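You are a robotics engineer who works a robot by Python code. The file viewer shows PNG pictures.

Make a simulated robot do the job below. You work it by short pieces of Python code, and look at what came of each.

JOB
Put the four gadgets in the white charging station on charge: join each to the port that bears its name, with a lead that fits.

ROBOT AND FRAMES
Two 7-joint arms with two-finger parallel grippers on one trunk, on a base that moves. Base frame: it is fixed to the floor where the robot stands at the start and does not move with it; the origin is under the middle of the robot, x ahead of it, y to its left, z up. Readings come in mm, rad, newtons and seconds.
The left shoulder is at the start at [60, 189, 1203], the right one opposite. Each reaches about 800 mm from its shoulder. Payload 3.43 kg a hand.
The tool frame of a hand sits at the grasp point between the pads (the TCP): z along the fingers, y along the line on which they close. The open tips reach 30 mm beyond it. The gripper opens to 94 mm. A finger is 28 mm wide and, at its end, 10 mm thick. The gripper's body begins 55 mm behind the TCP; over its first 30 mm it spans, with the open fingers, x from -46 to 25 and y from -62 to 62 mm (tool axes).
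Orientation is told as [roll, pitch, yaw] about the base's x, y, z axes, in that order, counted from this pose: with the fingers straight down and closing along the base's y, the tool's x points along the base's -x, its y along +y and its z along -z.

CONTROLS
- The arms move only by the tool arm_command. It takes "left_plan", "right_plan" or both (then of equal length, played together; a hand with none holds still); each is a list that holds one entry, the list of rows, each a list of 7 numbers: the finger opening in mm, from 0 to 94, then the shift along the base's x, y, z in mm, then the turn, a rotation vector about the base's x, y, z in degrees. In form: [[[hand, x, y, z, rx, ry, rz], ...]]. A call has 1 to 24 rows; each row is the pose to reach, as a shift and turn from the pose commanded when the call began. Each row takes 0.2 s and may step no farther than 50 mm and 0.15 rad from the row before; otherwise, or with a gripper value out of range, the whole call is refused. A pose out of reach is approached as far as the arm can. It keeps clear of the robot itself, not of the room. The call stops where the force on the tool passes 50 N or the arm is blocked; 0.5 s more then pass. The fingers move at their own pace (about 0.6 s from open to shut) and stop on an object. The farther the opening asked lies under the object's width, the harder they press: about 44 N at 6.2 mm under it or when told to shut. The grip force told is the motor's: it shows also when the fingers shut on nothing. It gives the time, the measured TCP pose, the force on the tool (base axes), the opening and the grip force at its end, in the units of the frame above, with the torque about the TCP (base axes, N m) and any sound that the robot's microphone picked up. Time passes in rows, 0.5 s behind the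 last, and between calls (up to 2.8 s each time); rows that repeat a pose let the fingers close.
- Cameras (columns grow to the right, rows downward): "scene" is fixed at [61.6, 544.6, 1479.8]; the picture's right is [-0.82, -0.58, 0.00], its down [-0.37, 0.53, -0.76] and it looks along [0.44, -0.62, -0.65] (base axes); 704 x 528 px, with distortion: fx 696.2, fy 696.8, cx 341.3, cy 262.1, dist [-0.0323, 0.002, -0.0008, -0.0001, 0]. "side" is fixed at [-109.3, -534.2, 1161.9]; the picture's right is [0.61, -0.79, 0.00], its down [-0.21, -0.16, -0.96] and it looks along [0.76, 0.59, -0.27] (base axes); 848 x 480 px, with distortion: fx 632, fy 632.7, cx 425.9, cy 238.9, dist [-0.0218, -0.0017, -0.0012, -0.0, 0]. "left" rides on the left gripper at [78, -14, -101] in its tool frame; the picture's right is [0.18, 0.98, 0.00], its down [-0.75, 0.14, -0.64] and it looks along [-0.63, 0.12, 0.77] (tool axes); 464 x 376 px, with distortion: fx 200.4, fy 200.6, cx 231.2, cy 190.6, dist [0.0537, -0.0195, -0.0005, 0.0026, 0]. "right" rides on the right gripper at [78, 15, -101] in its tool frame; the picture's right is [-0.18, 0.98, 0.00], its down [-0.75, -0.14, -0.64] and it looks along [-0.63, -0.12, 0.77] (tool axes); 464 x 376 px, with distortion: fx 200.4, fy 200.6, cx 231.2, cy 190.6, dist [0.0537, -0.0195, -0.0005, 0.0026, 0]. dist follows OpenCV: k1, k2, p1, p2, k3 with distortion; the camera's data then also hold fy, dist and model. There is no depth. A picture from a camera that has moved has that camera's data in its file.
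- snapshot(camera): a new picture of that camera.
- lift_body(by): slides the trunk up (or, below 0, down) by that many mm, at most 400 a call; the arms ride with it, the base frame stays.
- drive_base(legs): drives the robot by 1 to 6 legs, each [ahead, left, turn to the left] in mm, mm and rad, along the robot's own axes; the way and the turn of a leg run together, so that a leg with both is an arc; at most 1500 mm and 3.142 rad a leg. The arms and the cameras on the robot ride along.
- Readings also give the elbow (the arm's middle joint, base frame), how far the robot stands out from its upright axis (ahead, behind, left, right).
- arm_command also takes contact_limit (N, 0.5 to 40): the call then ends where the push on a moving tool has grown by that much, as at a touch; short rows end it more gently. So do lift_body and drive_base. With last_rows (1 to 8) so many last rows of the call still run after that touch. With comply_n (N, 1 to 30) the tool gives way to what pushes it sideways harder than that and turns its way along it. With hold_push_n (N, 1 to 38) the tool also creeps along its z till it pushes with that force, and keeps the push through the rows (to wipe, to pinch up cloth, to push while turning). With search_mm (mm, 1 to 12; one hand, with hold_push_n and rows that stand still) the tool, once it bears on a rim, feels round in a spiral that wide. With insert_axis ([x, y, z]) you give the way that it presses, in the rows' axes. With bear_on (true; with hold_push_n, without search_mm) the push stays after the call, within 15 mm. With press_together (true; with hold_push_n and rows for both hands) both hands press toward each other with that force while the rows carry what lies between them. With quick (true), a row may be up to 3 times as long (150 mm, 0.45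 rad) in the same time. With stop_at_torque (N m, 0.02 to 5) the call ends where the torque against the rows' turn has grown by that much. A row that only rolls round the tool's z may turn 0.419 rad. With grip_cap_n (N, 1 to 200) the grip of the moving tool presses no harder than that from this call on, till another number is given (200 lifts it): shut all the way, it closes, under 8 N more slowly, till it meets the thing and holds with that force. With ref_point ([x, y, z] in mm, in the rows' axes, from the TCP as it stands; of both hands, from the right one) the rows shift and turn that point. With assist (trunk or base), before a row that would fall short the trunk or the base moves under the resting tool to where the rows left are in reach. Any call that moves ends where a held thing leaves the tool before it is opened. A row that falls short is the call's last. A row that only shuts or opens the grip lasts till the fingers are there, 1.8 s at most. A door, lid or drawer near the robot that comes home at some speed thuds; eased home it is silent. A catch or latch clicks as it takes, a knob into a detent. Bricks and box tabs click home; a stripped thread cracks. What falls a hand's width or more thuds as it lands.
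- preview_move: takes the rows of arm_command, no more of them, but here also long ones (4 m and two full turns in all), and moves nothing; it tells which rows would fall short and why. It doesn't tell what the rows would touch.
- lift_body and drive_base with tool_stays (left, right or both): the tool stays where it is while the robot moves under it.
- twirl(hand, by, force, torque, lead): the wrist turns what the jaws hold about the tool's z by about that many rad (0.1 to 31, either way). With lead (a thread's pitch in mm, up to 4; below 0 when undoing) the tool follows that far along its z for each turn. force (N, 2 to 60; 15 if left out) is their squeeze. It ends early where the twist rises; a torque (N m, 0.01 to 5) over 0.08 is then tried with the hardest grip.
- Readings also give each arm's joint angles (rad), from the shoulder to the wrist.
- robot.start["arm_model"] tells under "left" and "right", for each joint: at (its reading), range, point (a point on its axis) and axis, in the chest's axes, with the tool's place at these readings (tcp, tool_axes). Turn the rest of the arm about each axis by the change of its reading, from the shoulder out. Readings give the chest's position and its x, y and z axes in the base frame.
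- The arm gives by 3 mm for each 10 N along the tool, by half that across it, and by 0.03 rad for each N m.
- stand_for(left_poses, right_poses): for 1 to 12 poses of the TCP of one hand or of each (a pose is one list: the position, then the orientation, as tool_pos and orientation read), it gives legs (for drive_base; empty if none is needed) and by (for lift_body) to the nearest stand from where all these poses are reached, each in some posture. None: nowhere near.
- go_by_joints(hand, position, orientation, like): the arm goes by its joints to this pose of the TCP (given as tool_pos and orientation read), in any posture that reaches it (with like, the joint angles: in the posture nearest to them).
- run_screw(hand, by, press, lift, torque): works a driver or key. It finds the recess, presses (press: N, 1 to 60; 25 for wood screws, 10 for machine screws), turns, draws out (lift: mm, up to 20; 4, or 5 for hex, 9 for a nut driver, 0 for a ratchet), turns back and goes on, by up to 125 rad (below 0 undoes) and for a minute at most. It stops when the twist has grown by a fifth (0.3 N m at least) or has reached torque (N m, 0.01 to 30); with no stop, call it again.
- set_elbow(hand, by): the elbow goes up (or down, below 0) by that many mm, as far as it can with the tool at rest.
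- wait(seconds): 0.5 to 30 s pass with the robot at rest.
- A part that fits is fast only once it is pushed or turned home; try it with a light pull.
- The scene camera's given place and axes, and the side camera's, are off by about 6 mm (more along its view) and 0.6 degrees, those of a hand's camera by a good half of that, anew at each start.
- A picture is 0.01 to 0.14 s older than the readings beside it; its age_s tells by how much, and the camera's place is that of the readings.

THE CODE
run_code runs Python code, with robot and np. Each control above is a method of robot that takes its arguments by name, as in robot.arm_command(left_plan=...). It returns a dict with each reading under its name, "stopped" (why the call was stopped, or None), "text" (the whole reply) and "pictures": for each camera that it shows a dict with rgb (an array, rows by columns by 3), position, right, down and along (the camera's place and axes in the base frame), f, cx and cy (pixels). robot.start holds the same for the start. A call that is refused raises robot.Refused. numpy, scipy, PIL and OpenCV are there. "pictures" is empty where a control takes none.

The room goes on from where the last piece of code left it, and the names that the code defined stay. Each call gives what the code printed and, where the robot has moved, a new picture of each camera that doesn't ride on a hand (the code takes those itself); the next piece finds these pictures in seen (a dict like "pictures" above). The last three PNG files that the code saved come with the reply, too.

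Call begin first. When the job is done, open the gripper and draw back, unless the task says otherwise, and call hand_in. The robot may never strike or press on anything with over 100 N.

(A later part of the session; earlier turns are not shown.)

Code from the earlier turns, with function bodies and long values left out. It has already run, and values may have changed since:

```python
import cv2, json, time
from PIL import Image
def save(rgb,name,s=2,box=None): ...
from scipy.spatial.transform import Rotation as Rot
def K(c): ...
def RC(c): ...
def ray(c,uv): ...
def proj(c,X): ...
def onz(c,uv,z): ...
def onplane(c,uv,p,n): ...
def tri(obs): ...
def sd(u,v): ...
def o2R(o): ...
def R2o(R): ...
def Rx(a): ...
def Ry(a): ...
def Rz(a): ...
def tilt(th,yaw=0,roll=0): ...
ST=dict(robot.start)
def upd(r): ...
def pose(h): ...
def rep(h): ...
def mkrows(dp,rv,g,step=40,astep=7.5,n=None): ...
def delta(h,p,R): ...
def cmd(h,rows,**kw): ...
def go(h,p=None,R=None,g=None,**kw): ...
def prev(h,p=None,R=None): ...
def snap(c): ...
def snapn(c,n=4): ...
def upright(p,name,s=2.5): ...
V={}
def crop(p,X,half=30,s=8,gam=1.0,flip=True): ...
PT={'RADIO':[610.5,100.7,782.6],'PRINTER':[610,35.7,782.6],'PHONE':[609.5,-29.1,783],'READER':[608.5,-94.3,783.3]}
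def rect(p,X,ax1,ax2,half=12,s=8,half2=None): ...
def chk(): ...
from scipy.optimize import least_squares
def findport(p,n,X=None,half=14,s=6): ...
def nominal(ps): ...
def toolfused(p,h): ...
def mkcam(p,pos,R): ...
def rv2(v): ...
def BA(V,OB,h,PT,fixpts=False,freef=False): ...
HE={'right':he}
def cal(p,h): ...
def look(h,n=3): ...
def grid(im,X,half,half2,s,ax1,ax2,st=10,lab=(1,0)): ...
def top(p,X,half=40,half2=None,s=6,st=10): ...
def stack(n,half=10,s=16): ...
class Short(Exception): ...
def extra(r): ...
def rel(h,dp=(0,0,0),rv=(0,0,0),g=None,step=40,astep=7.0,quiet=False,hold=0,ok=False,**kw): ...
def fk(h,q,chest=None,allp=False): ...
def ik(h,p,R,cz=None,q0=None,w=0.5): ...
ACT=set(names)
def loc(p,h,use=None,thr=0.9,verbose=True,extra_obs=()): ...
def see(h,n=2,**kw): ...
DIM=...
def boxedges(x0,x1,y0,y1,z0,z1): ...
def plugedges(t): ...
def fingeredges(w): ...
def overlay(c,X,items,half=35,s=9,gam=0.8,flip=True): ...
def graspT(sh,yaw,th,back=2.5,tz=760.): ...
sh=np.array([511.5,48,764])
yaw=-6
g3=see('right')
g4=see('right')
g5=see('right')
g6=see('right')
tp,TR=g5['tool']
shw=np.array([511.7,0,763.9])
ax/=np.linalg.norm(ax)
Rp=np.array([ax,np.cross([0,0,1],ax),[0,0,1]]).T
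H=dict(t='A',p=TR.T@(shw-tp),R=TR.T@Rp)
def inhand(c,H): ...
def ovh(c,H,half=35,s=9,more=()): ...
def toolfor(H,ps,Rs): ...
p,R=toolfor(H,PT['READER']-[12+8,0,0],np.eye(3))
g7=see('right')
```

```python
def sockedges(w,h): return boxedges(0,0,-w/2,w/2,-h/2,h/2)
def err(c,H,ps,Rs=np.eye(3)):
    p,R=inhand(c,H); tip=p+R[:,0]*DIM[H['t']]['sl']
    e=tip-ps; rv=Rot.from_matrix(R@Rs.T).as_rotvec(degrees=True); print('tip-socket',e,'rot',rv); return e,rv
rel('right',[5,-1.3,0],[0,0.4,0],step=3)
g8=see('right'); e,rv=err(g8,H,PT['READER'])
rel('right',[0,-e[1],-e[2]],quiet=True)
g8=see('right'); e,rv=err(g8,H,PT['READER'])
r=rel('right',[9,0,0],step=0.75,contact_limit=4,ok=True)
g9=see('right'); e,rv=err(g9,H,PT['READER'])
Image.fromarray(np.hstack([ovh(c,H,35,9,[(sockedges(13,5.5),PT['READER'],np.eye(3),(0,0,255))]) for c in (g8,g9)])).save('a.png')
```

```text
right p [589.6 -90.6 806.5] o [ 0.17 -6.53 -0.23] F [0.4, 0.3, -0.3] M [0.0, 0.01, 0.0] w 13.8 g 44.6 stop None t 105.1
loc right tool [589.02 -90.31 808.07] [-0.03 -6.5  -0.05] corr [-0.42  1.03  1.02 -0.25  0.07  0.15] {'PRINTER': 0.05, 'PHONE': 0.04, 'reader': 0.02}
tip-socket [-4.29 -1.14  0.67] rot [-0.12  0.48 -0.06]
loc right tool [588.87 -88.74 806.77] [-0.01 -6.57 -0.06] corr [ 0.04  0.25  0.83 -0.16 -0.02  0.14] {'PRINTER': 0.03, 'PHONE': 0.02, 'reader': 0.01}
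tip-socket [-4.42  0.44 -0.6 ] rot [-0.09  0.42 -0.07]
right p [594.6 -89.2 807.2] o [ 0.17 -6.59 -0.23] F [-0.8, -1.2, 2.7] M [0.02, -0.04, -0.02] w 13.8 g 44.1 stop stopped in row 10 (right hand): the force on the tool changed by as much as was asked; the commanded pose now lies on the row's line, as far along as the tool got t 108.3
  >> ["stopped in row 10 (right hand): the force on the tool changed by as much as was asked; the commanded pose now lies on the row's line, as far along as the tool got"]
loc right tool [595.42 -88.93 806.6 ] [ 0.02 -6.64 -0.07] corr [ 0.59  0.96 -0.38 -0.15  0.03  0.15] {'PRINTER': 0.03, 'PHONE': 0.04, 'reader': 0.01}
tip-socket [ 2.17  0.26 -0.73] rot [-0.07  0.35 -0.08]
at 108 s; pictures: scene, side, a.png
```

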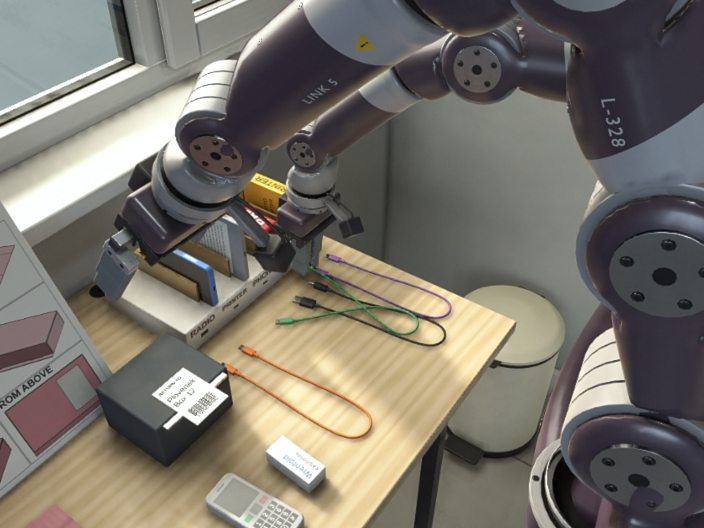

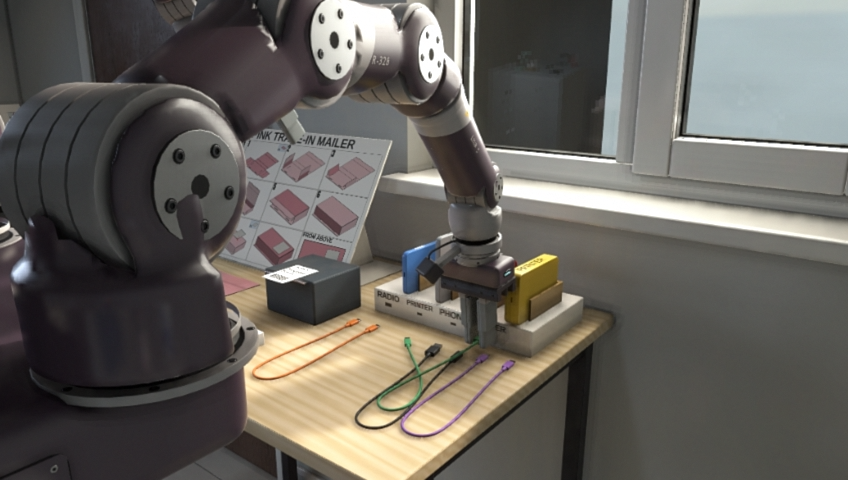

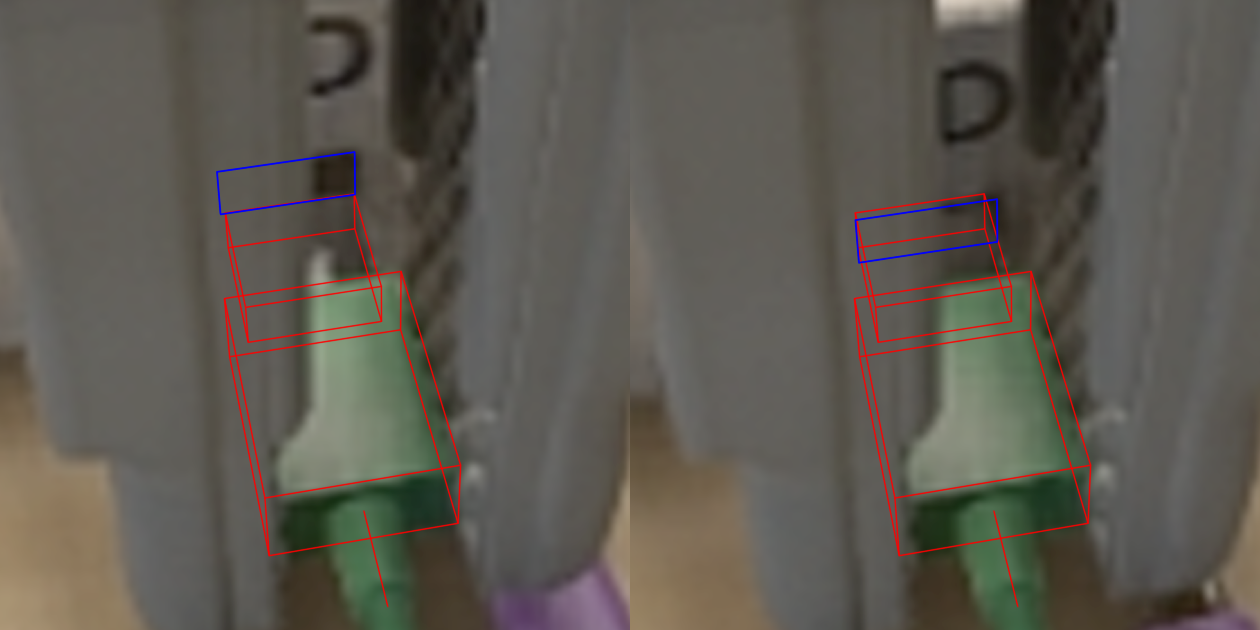

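```python
def push(h,H,ps,d,Rs=np.eye(3),lim=8,step=0.6):
    r=rel(h,d,step=step,contact_limit=lim,ok=True,quiet=True) if np.linalg.norm(d)>0 else None
    r=upd(robot.wait(seconds=0.5)); print('  mean F',ST[h+'_wrist_force'],'M',ST[h+'_moment'],extra(r))
    c=see(h,verbose=False); err(c,H,ps,Rs); return c
c=push('right',H,PT['READER'],[0,-0.25,0.6])
c=push('right',H,PT['READER'],[3,0,0])
c=push('right',H,PT['READER'],[2,0,0])
Image.fromarray(ovh(c,H,35,9,[(sockedges(13,5.5),PT['READER'],np.eye(3),(0,0,255))])).save('a.png')
```

```text
mean F [-1.2, -0.3, 3.0] M [0.02, -0.06, 0.0] []
tip-socket [ 2.15  0.25 -0.76] rot [-0.08  0.32 -0.08]
  mean F [-1.8, 0.7, 0.6] M [0.01, 0.04, 0.06] []
tip-socket [ 3.42 -0.19 -0.63] rot [-0.05  0.56 -0.04]
  mean F [-2.7, 1.4, -1.2] M [0.02, 0.07, 0.02] []
tip-socket [ 3.68 -0.29 -0.59] rot [-0.01  0.7  -0.  ]
at 113 s; pictures: scene, side, a.png
```

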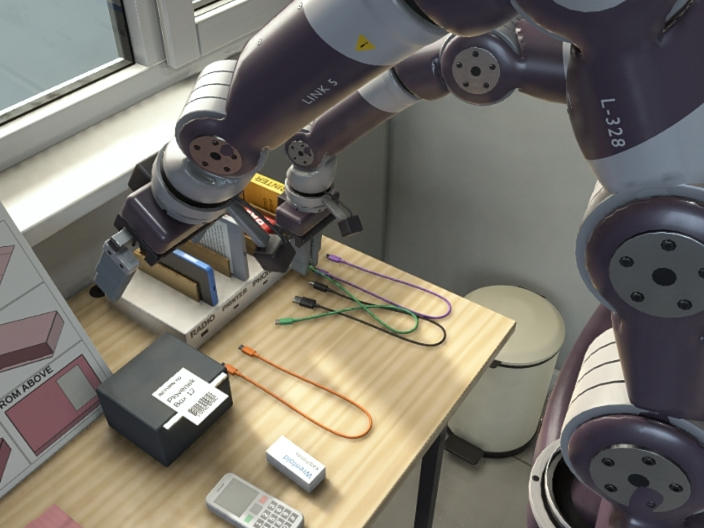

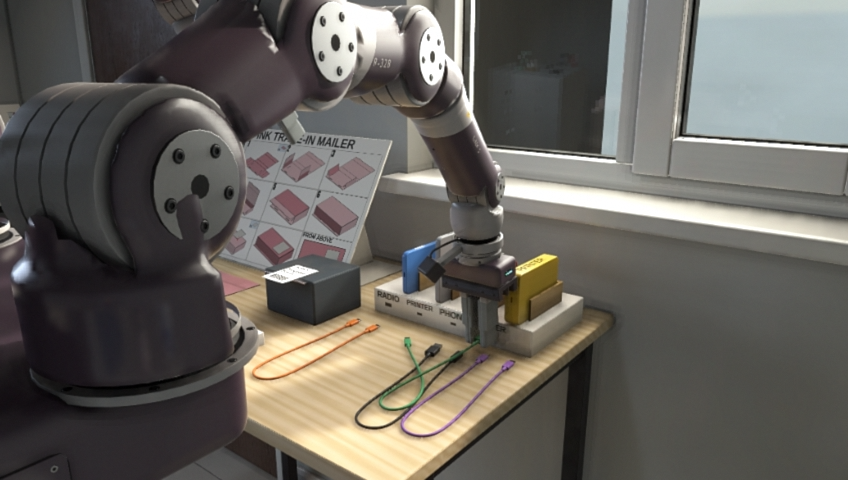

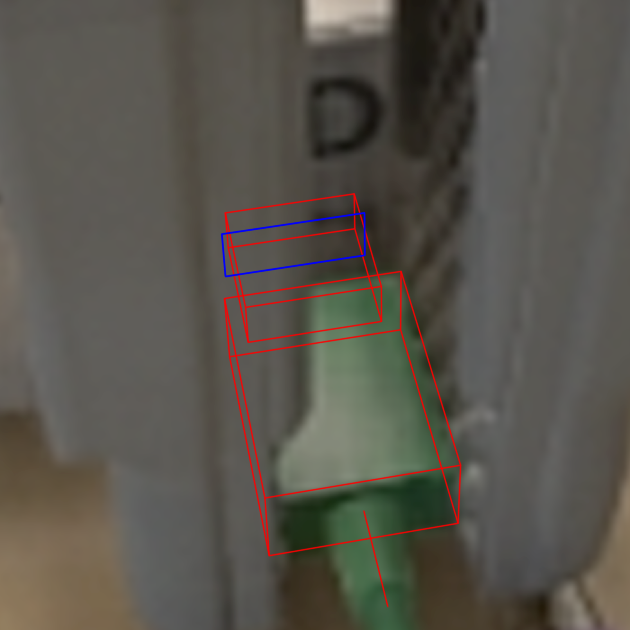

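```python
for i in range(3):
    r=rel('right',[2,0,0],step=0.5,hold=3)
    print(ST['right_joint angles'],ST['chest position'])
    c=see('right',verbose=False); err(c,H,PT['READER'])
    if ST['right_wrist_force'][0]<-14: break
Image.fromarray(ovh(c,H,35,9,[(sockedges(13,5.5),PT['READER'],np.eye(3),(0,0,255))])).save('a.png')
```

```text
right p [599.6 -89.1 806.1] o [ 0.23 -6.3  -0.29] F [-5.3, 0.1, 0.4] M [0.0, 0.08, -0.02] w 13.8 g 43.7 stop None t 114.1
[-0.188, 1.073, 0.332, 0.908, -0.028, 0.717, 0.213] [1.7, 1.4, 1100.9]
tip-socket [ 6.3  -0.19 -0.57] rot [-0.1   0.61 -0.1 ]
right p [599.7 -90.4 806.5] o [ 0.29 -6.13 -0.23] F [-7.6, 1.9, 1.7] M [0.06, 0.14, 0.05] w 13.8 g 43.6 stop None t 115.6
[-0.187, 1.084, 0.325, 0.897, -0.023, 0.73, 0.206] [2.2, 0.5, 1100.6]
tip-socket [ 6.88 -0.41 -0.38] rot [-0.05  0.89 -0.08]
right p [601.  -89.4 806.8] o [ 0.06 -5.96 -0.23] F [-10.4, -0.8, 3.2] M [0.0, 0.18, -0.05] w 13.8 g 44.5 stop None t 117.1
[-0.187, 1.098, 0.314, 0.881, -0.026, 0.745, 0.209] [-0.3, 1.1, 1100.6]
tip-socket [ 8.33 -0.26 -0.64] rot [-0.17  1.04 -0.11]
at 117 s; pictures: scene, side, a.png
```

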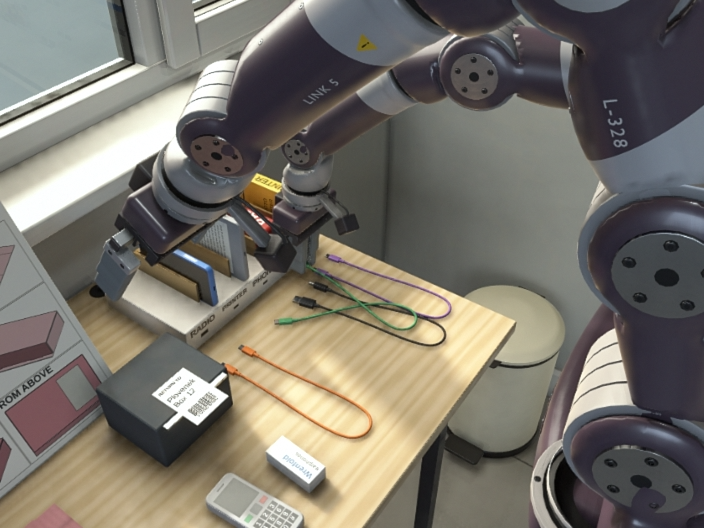

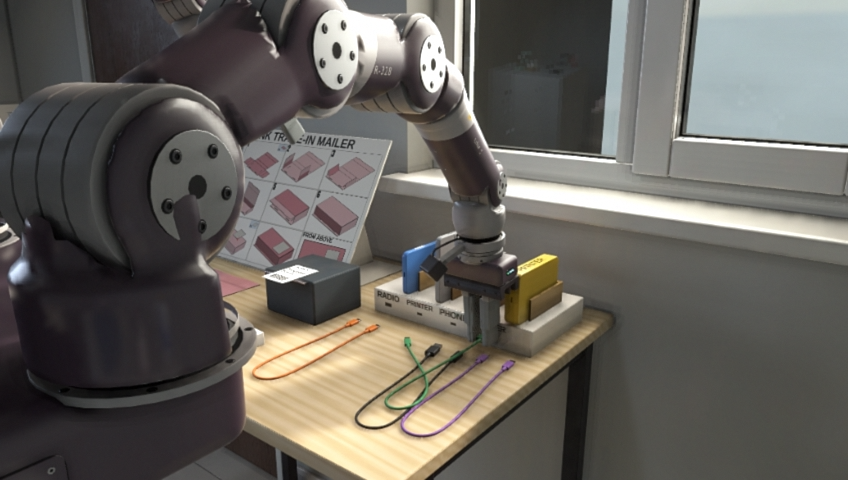

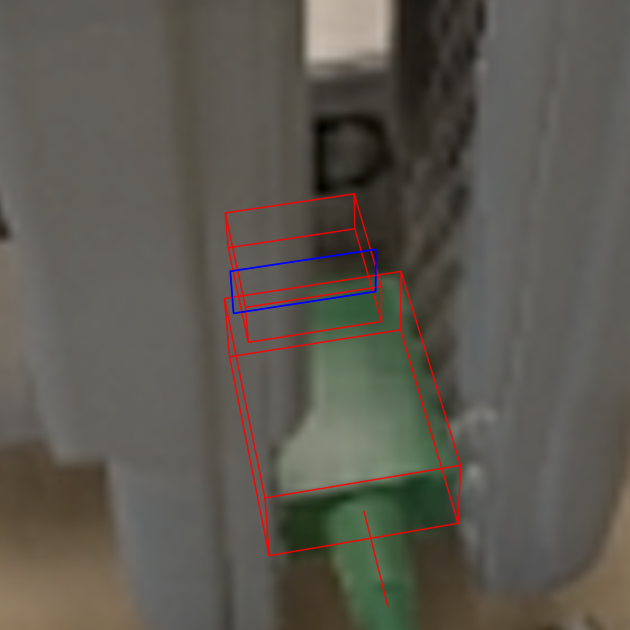

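```python
for i in range(5):
    r=rel('right',[1.5,0,0.15],[0,-0.25,0],step=0.5,hold=3)
    c=see('right',verbose=False); e,_=err(c,H,PT['READER'])
    if ST['right_wrist_force'][0]<-20 or extra(r): break
Image.fromarray(ovh(c,H,35,9,[(sockedges(13,5.5),PT['READER'],np.eye(3),(0,0,255))])).save('a.png')
```

```text
right p [602.9 -89.2 806.6] o [ 0.11 -6.13 -0.29] F [-12.5, -0.4, 3.2] M [0.0, 0.25, 0.0] w 13.8 g 43.9 stop None t 118.6
tip-socket [ 9.16 -0.21 -0.64] rot [-0.1   0.84 -0.1 ]
right p [605.2 -89.3 807. ] o [ 0.29 -6.25 -0.34] F [-9.3, -0.6, 0.7] M [-0.02, 0.27, -0.04] w 13.8 g 43.8 stop None t 120.1
  >> ['heard: snap']
tip-socket [11.97 -0.23 -0.65] rot [-0.05  0.78 -0.12]
at 120 s; pictures: scene, side, a.png
```

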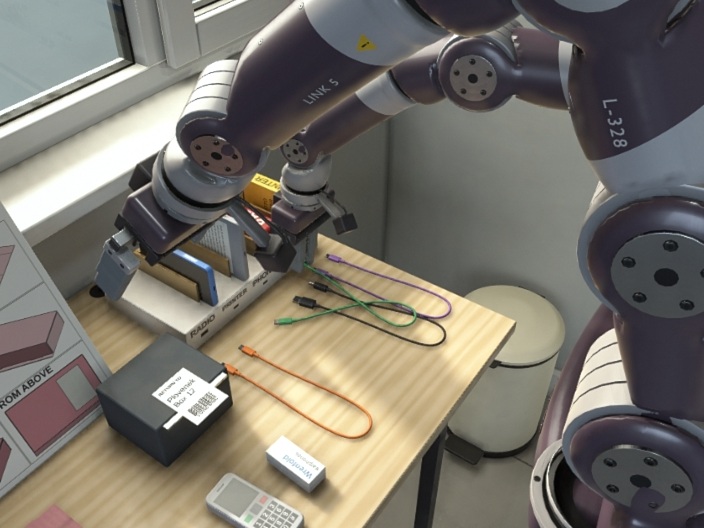

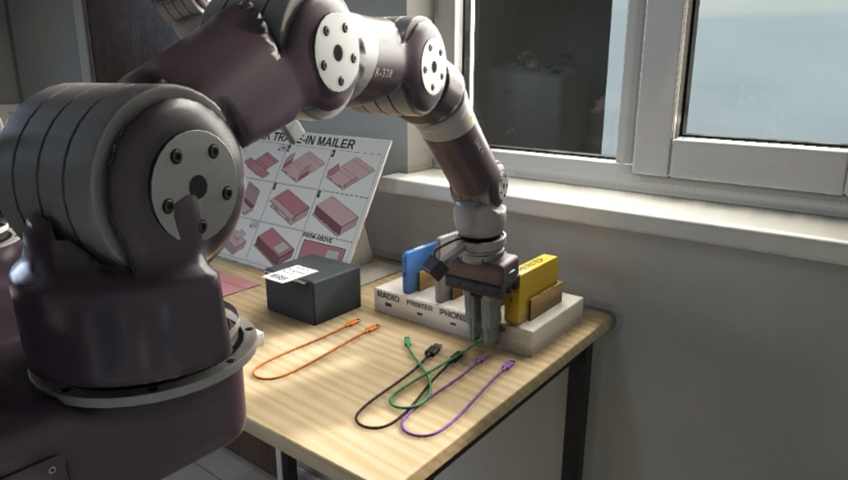

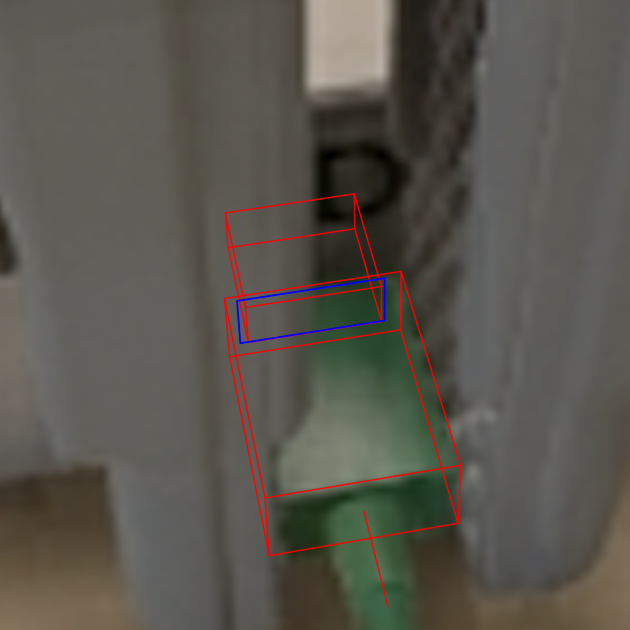

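```python
def pulltest(h,H,ps,Rs=np.eye(3),F=2.5):
    for i in range(8):
        rel(h,[-0.8,0,0],hold=3,quiet=True); f=ST[h+'_wrist_force']; print('   F',f)
        if f[0]>F: break
    c=see(h,verbose=False); err(c,H,ps,Rs)
    rel(h,[min(1.0,max(0,f[0])/3.5),0,0],hold=3)
pulltest('right',H,PT['READER'])
rel('right',g=26,hold=2)
rel('right',[-8,0,25],step=6)
rel('right',[-45,10,20],g=60,step=15)
ACT.discard('READER')
g10=see('right'); upright(g10,'b.png',2.5)
```

```text
F [-8.3, 1.3, 0.8]
   F [-5.4, -0.3, -0.6]
   F [-3.0, -0.2, -0.1]
   F [-3.1, -0.6, 0.7]
   F [-0.3, 1.2, -0.4]
   F [2.3, -1.8, -0.5]
   F [3.7, -0.6, 0.1]
tip-socket [12.25 -0.18 -0.71] rot [-0.09 -0.37 -0.07]
right p [604.8 -89.2 806.5] o [ 0.11 -7.33 -0.34] F [1.8, -1.6, 0.4] M [-0.04, -0.05, -0.03] w 13.8 g 43.5 stop None t 127.3
right p [603.4 -89.3 805.7] o [-0.06 -7.05 -0.34] F [-0.4, 0.3, 0.2] M [0.02, 0.04, -0.01] w 26.3 g 0.1 stop None t 128.3
right p [595.5 -87.9 831.4] o [ 0.   -7.22 -0.29] F [-0.4, -0.6, 0.2] M [0.02, 0.03, -0.03] w 26.3 g 0.1 stop None t 129.7
right p [551.6 -76.3 852.1] o [ 0.   -7.22 -0.29] F [-0.4, -0.3, 0.0] M [-0.02, 0.01, -0.03] w 60.5 g 0.1 stop None t 131.0
loc right tool [552.96 -76.83 852.37] [-0.14 -7.25 -0.09] corr [ 0.61 -0.57 -0.   -0.13 -0.03  0.15] {'RADIO': 0.07, 'PRINTER': 0.09, 'phone': 0.12, 'radio': 0.09}
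at 131 s; pictures: scene, side, b.png
```

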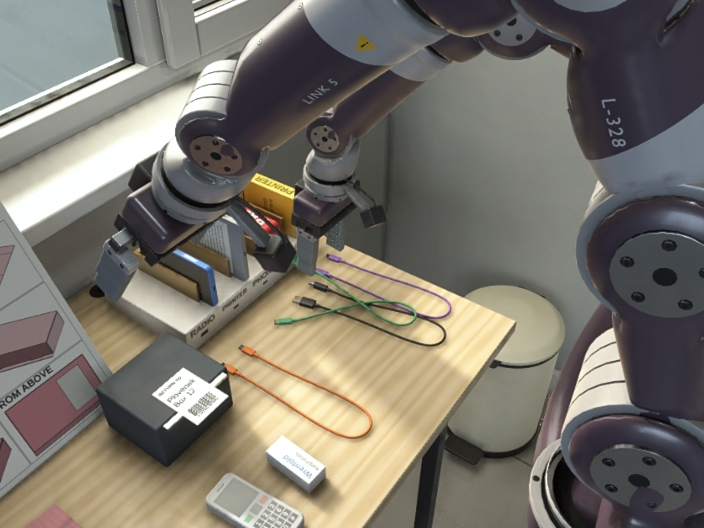

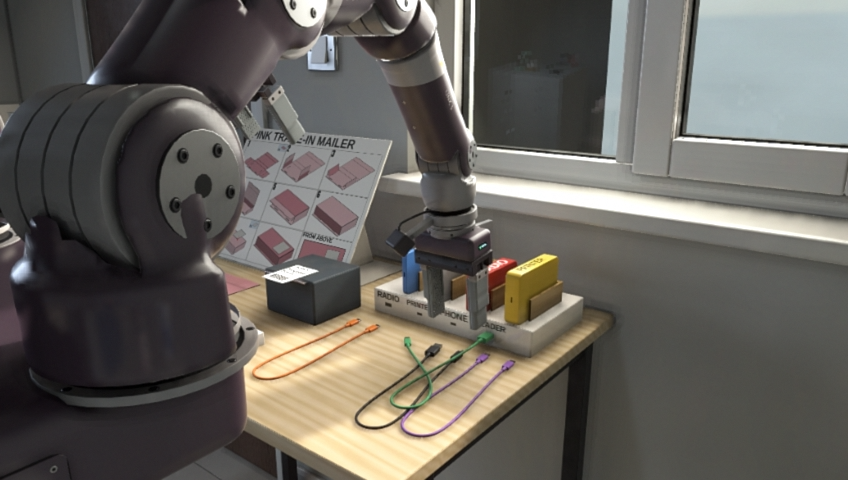

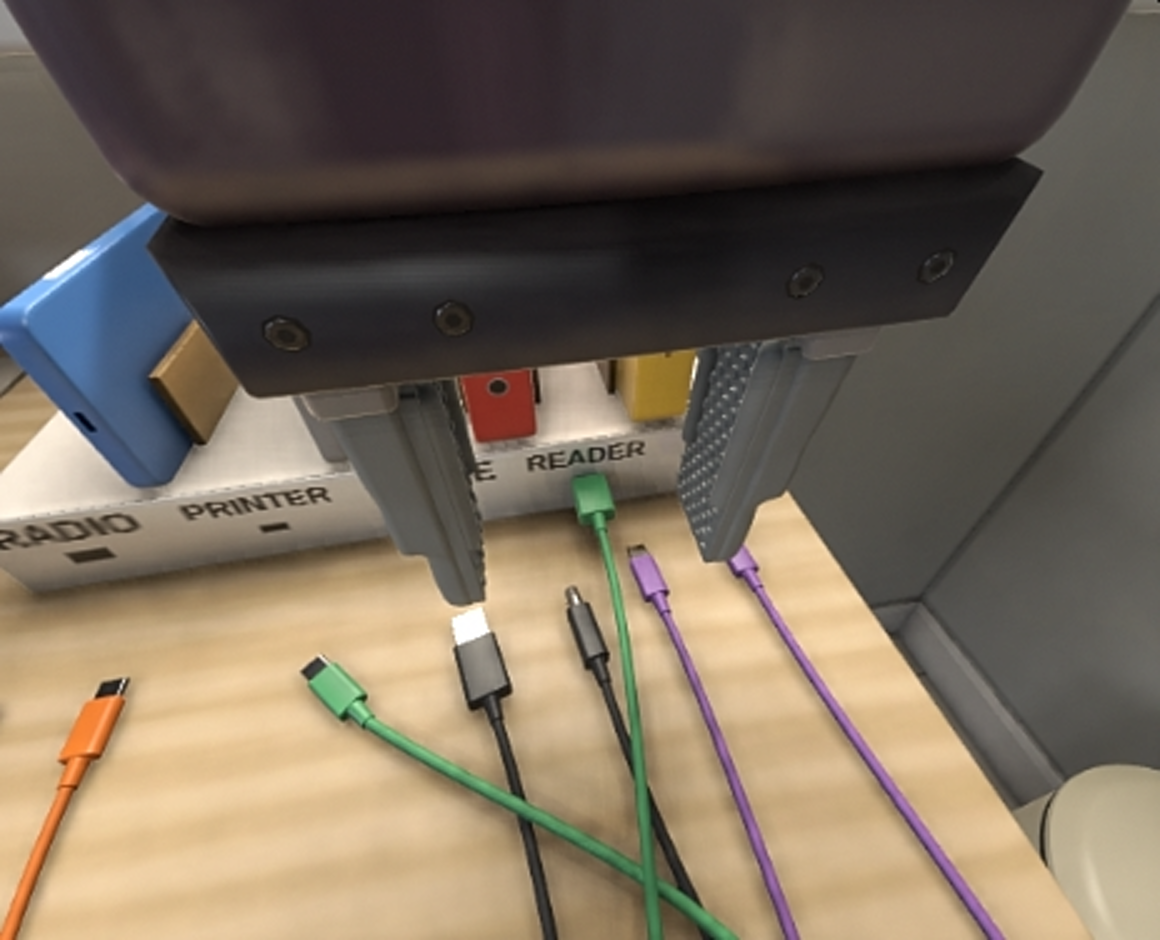

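```python
go('right',[500,-200,900],tilt(10))
go('left',[490,130,960],tilt(12),g=50)
go('left',[540,70,850],tilt(7))
o1=see('left')
go('left',[550,90,812],tilt(7,3),g=30)
o2=see('left'); print(ST['left_joint angles'],ST['chest position'])
upright(o2,'a.png',2.5)
Image.fromarray(np.vstack([np.hstack([top(p,[560,100,z],40,30,6) for p in (o1,o2,V['low3'])]) for z in (766,)])).save('b.png')
```

```text
right p [ 501.3 -198.2  901.3] o [  0.06 -10.03   0.23] F [0.3, 0.7, -0.1] M [0.02, 0.0, 0.0] w 60.5 g 0.1 stop None t 133.0
left p [489.5 131.5 957.5] o [  0.34 -12.03  -0.06] F [-0.1, -0.6, -0.8] M [0.03, -0.07, 0.02] w 49.7 g 0.1 stop None t 134.5
left p [542.6  66.9 852. ] o [-0.34 -7.05  0.11] F [-0.2, 0.1, 0.3] M [0.0, 0.03, -0.02] w 49.7 g 0.0 stop None t 136.4
loc left tool [543.55  67.12 850.58] [ 0.11 -6.95 -0.  ] corr [ 0.26 -0.31 -0.74  0.37  0.04 -0.09] {'RADIO': 0.04, 'PRINTER': 0.08, 'PHONE': 0.03, 'radio': 0.01}
left p [549.2  89.4 811.7] o [ 0.11 -6.99  3.15] F [0.6, 0.3, 0.3] M [0.04, -0.02, -0.03] w 29.8 g 0.0 stop None t 137.3
loc left tool [549.38  89.22 810.77] [ 0.28 -6.98  2.99] corr [-0.02 -0.69 -0.68  0.12  0.05 -0.14] {'RADIO': 0.01, 'PHONE': 0.01}
[-0.215, 1.021, 0.094, 1.44, -0.077, 0.466, 0.335] [2.2, -0.5, 1101.5]
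at 137 s; pictures: scene, side, a.png, b.png
```

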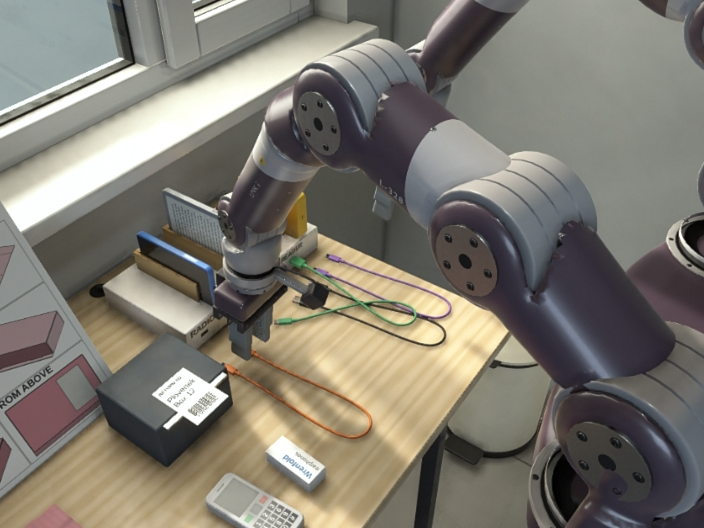

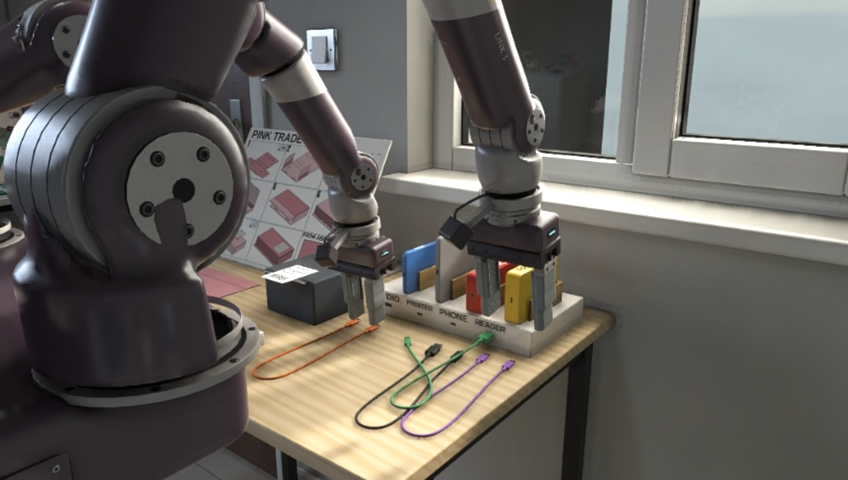

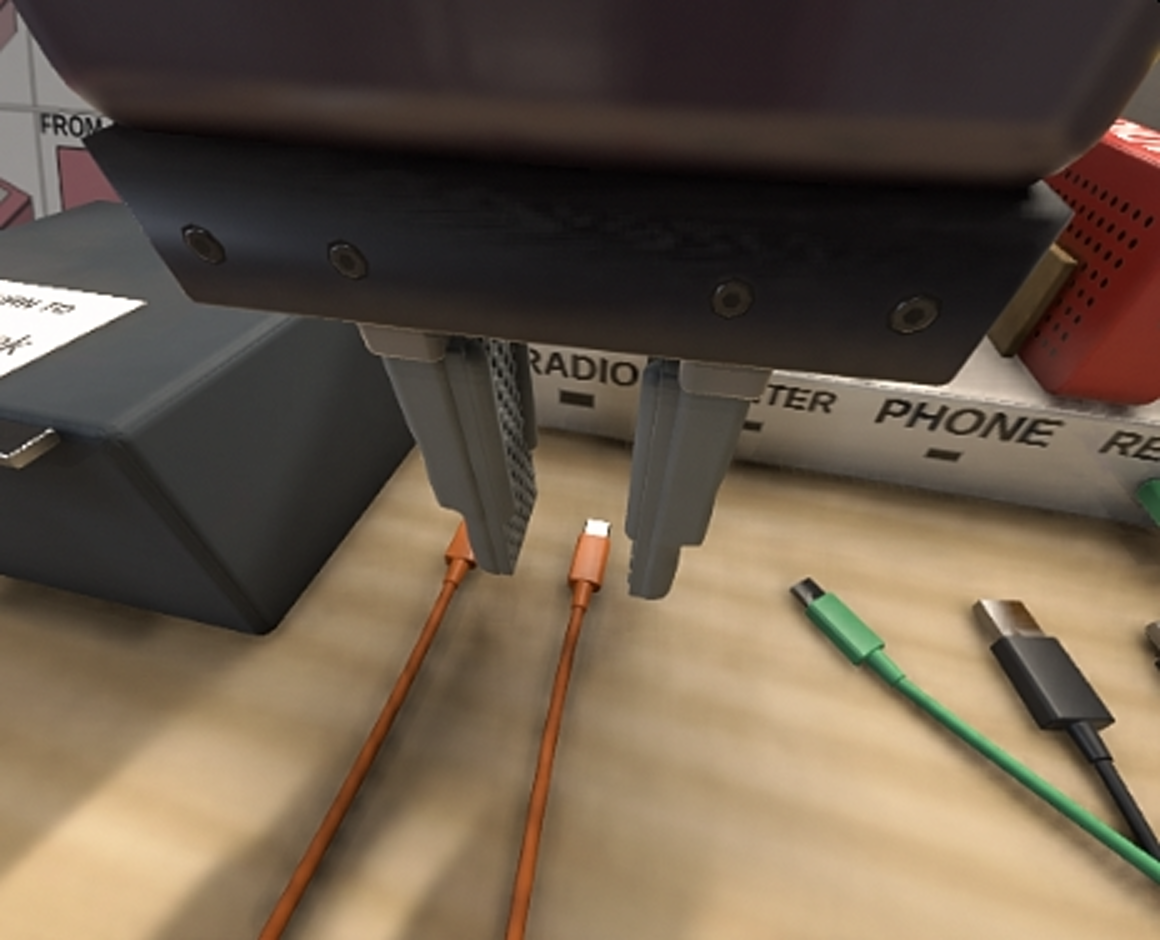

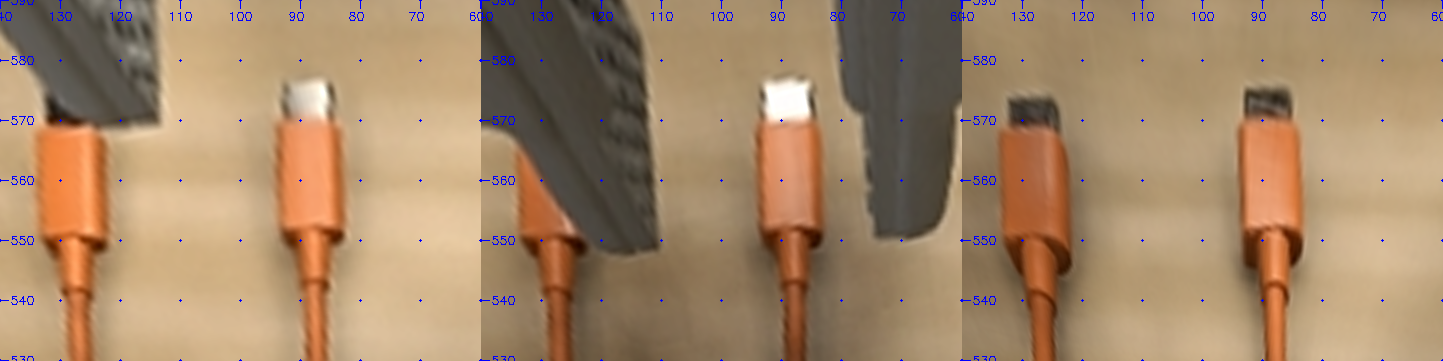

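```python
DIM['C'].update(bl=18,bw=10.7,bt=6,sl=7)
sh=np.array([569.8,88.8,763.0]); yaw=2
p,R=graspT(sh,yaw,6,back=2.0); print(p)
def fine(h,c,p,R=None,**kw):
    tp,TR=c['tool']; rv=np.zeros(3) if R is None else Rot.from_matrix(R@TR.T).as_rotvec(degrees=True)
    return rel(h,np.array(p)-tp,rv,**kw)
fine('left',o2,p+[0,0,8],R,g=21,step=6)
o3=see('left')
fine('left',o3,p+[0,0,4],R,step=6)
r=rel('left',[0,0,-7],step=0.7,contact_limit=3,ok=True)
o4=see('left')
Image.fromarray(overlay(o4,sh,[(plugedges('C'),sh,Rz(yaw),(255,0,0)),(fingeredges(ST['left_gripper_width']),*o4['tool'],(0,0,255))],45,10)).save('b.png')
```

```text
[550.75  88.13 791.3 ]
left p [551.3  87.4 798.8] o [-0.29 -6.02  2.06] F [0.1, 0.0, 0.2] M [0.02, 0.0, 0.01] w 21.1 g 0.1 stop None t 138.3
loc left tool [551.58  87.13 798.27] [-0.13 -5.98  1.97] corr [-0.13 -0.91 -0.9   0.2   0.07 -0.12] {'PRINTER': 0.02, 'PHONE': 0.02}
left p [549.3  90.5 797.3] o [-0.29 -6.02  2.06] F [0.4, 0.8, -0.1] M [0.01, 0.01, 0.03] w 21.1 g 0.1 stop None t 139.4
left p [548.4  90.2 790.7] o [-0.29 -6.02  2.06] F [-0.1, -0.1, 0.7] M [0.02, -0.02, 0.02] w 21.1 g 0.0 stop stopped in row 10 (left hand): the force on the tool changed by as much as was asked; the commanded pose now lies on the row's line, as far along as the tool got t 142.2
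  >> ["stopped in row 10 (left hand): the force on the tool changed by as much as was asked; the commanded pose now lies on the row's line, as far along as the tool got"]
loc left tool [549.68  89.79 790.68] [-0.08 -5.99  2.  ] corr [ 0.28 -0.51 -0.69  0.19  0.05 -0.04] {'PRINTER': 0.02, 'PHONE': 0.02}
at 142 s; pictures: scene, side, b.png
```

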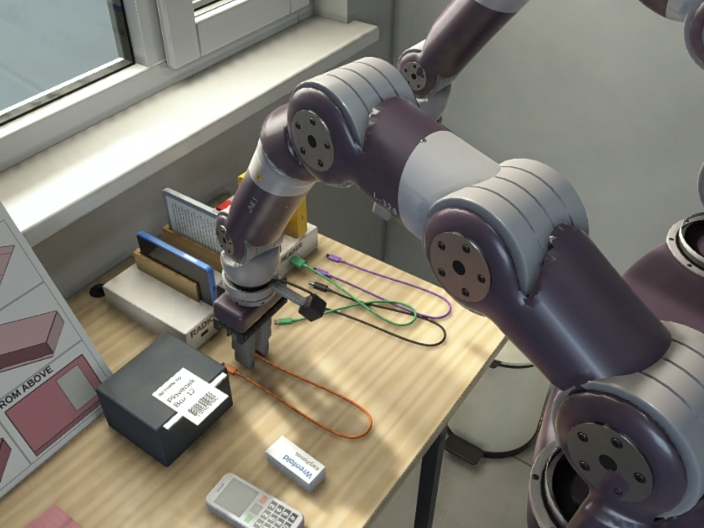

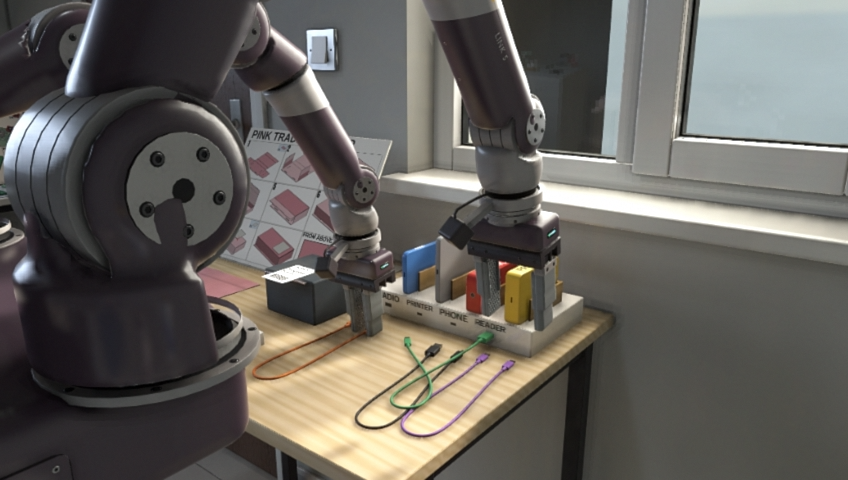

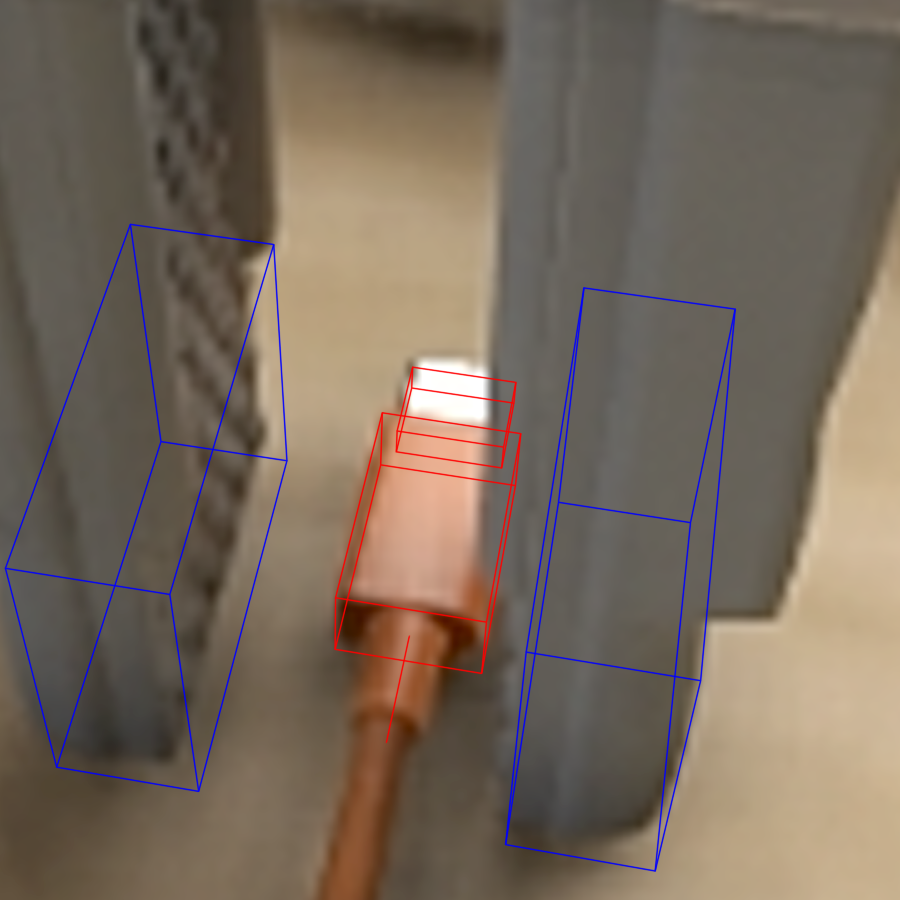

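```python
def un(u,v,s=2.5): return np.array([463-(u-(s-1)/2)/s,375-(v-(s-1)/2)/s])
SC={'right':[un(286,333),un(454,317),un(805,282),un(937,266)],'left':[un(203,244),un(347,258),un(731,299),un(914,314)]}
HE0={h:HE[h] for h in HE}
def hecam(t,R): return mkcam(o4,t,R)
def f(x):
    r=[]
    for i,h in enumerate(['right','left']):
        d=x[4+6*i:10+6*i]; c=hecam(HE0[h][0]+d[:3],HE0[h][1]@rv2(d[3:]))
        X=[[x[0],y,x[1]] for y in (x[2],x[3],-x[3],-x[2])]
        r+= [((proj(c,X)-np.array(SC[h]))/0.4).ravel(),d[:3]/(0.9 if h=='right' else 1.1),d[3:]/0.18]
    return np.concatenate(r)
s=least_squares(f,np.array([24,-63,37,19]+[0]*12,float)); print(s.x,s.fun)
for i,h in enumerate(['right','left']):
    d=s.x[4+6*i:10+6*i]; HE[h]=(HE0[h][0]+d[:3],HE0[h][1]@rv2(d[3:])); print(h,HE[h][0])
o4=loc(o4,'left')
Image.fromarray(np.hstack([overlay(o4,sh,[(plugedges('C'),sh,Rz(yaw),(255,0,0)),(fingeredges(21.1),*o4['tool'],(0,0,255))],50,7),overlay(cal(g4,'right'),[511.5,48,764],[(fingeredges(26.4),*cal(g4,'right')['tool'],(0,0,255))],50,7)])).save('b.png')
```

```text
[ 26.43 -67.29  37.51  20.55   0.02  -0.62  -0.51  -0.07  -0.13  -0.25  -0.03  -0.82   0.76  -0.01   0.06   0.12] [-0.24 -0.19  0.26 -0.83 -0.08  1.07  0.01  0.12  0.02 -0.68 -0.57 -0.36 -0.71 -1.38  0.31  1.06 -0.46 -1.16 -0.09  0.55  0.15 -0.45 -0.03 -0.74  0.69 -0.04
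  0.35  0.66]
right [ 75.59  15.78 -99.37]
left [ 73.59 -13.98 -95.4 ]
loc left tool [549.61  90.44 791.36] [-0.21 -6.03  2.05] corr [ 0.21  0.14 -0.01  0.07 -0.    0.  ] {'PRINTER': 0.01, 'PHONE': 0.01}
at 142 s; pictures: b.png
```

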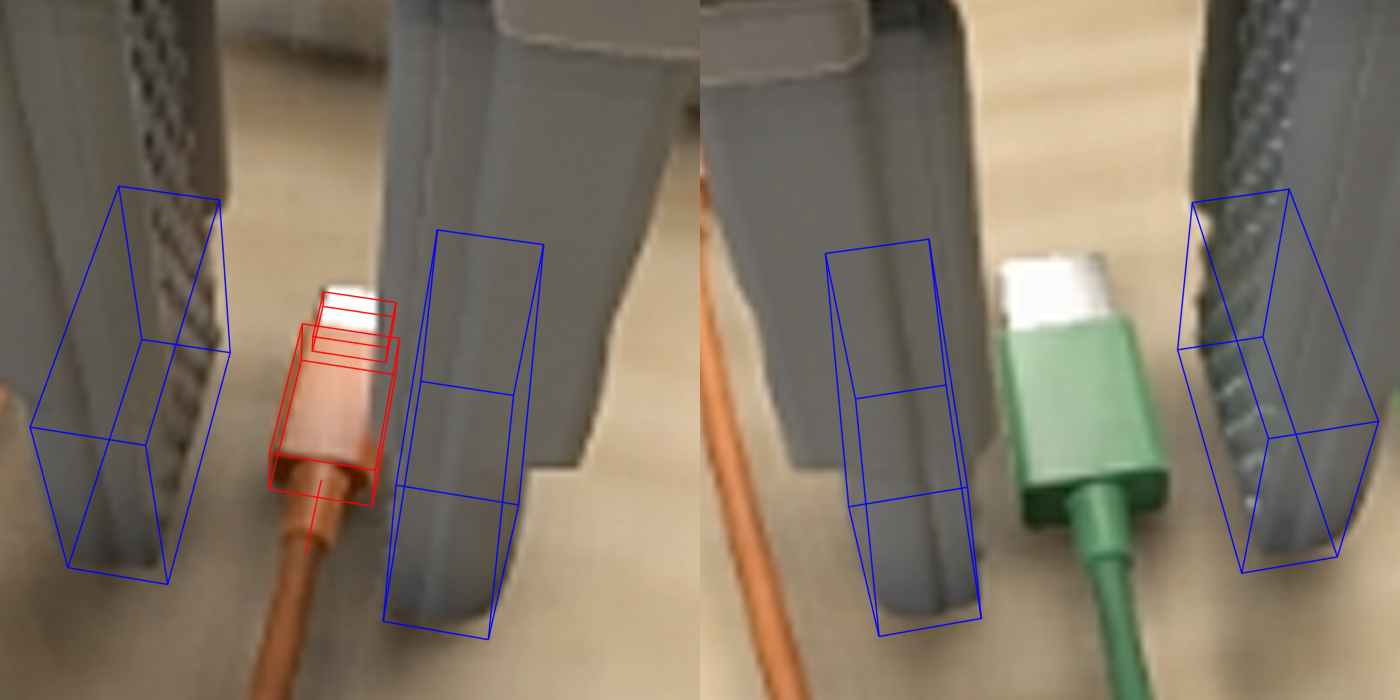

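```python
rel('left',[0.8,-2.0,0.5],g=16)
o5=see('left')
rel('left',[0,0,-2.5],step=0.5,contact_limit=2.5,ok=True,quiet=True)
rel('left',[0,0,0.2],g=0,hold=2)
o6=see('left')
def Hfrom(c,t,sh):
    tp,TR=c['tool']; ax=-TR[:,0]*[1,1,0]; ax/=np.linalg.norm(ax); Rp=np.array([ax,np.cross([0,0,1],ax),[0,0,1]]).T
    hp=TR.T@(np.array(sh)-tp); hp[1]=0; HR=TR.T@Rp; th=np.arctan2(HR[2,0],-HR[0,0])
    return dict(t=t,p=hp,R=tilt(np.degrees(th)).T)
H=Hfrom(o6,'C',sh); print(H)
rel('left',[0,0,25],step=8)
o7=see('left')
Image.fromarray(np.hstack([ovh(o6,H,30,11),ovh(o7,H,30,11)])).save('a.png')
```

```text
left p [548.6  89.1 790.7] o [-0.29 -5.9   2.06] F [-0.1, 0.6, 0.1] M [-0.01, -0.02, 0.01] w 15.6 g 0.0 stop None t 142.8
loc left tool [550.33  88.59 791.33] [-0.19 -6.03  2.08] corr [ 0.82 -0.46  0.6   0.07 -0.05 -0.01] {'PRINTER': 0.02, 'PHONE': 0.01}
left p [548.1  89.2 790.6] o [-0.29 -5.9   2.06] F [-0.2, 0.3, -0.2] M [0.0, 0.0, -0.02] w 15.6 g 0.1 stop stopped in row 4 (left hand): the force on the tool changed by as much as was asked; the commanded pose now lies on the row's line, as far along as the tool got t 144.1
  >> ["stopped in row 4 (left hand): the force on the tool changed by as much as was asked; the commanded pose now lies on the row's line, as far along as the tool got"]
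left p [550.   89.9 791.1] o [-0.29 -5.9   2.06] F [0.6, 0.4, 0.3] M [0.0, 0.02, -0.03] w 9.2 g 44.2 stop None t 145.1
loc left tool [550.21  89.29 791.28] [-0.18 -5.95  2.05] corr [ 0.33 -0.24  0.02  0.07 -0.01 -0.01] {'PRINTER': 0.01, 'PHONE': 0.01}
{'t': 'C', 'p': array([-16.52,   0.  ,  30.16]), 'R': array([[-0.99,  0.  , -0.1 ],
       [ 0.  ,  1.  ,  0.  ],
       [ 0.1 ,  0.  , -0.99]])}
left p [550.7  89.1 816. ] o [-0.29 -5.9   2.06] F [0.9, -0.2, 0.4] M [-0.01, 0.01, 0.0] w 9.2 g 43.9 stop None t 146.2
loc left tool [550.85  88.86 816.09] [-0.25 -5.99  1.99] corr [ 0.05 -0.19  0.32  0.05 -0.03 -0.09] {'PRINTER': 0.02, 'PHONE': 0.01}
at 146 s; pictures: scene, side, a.png
```

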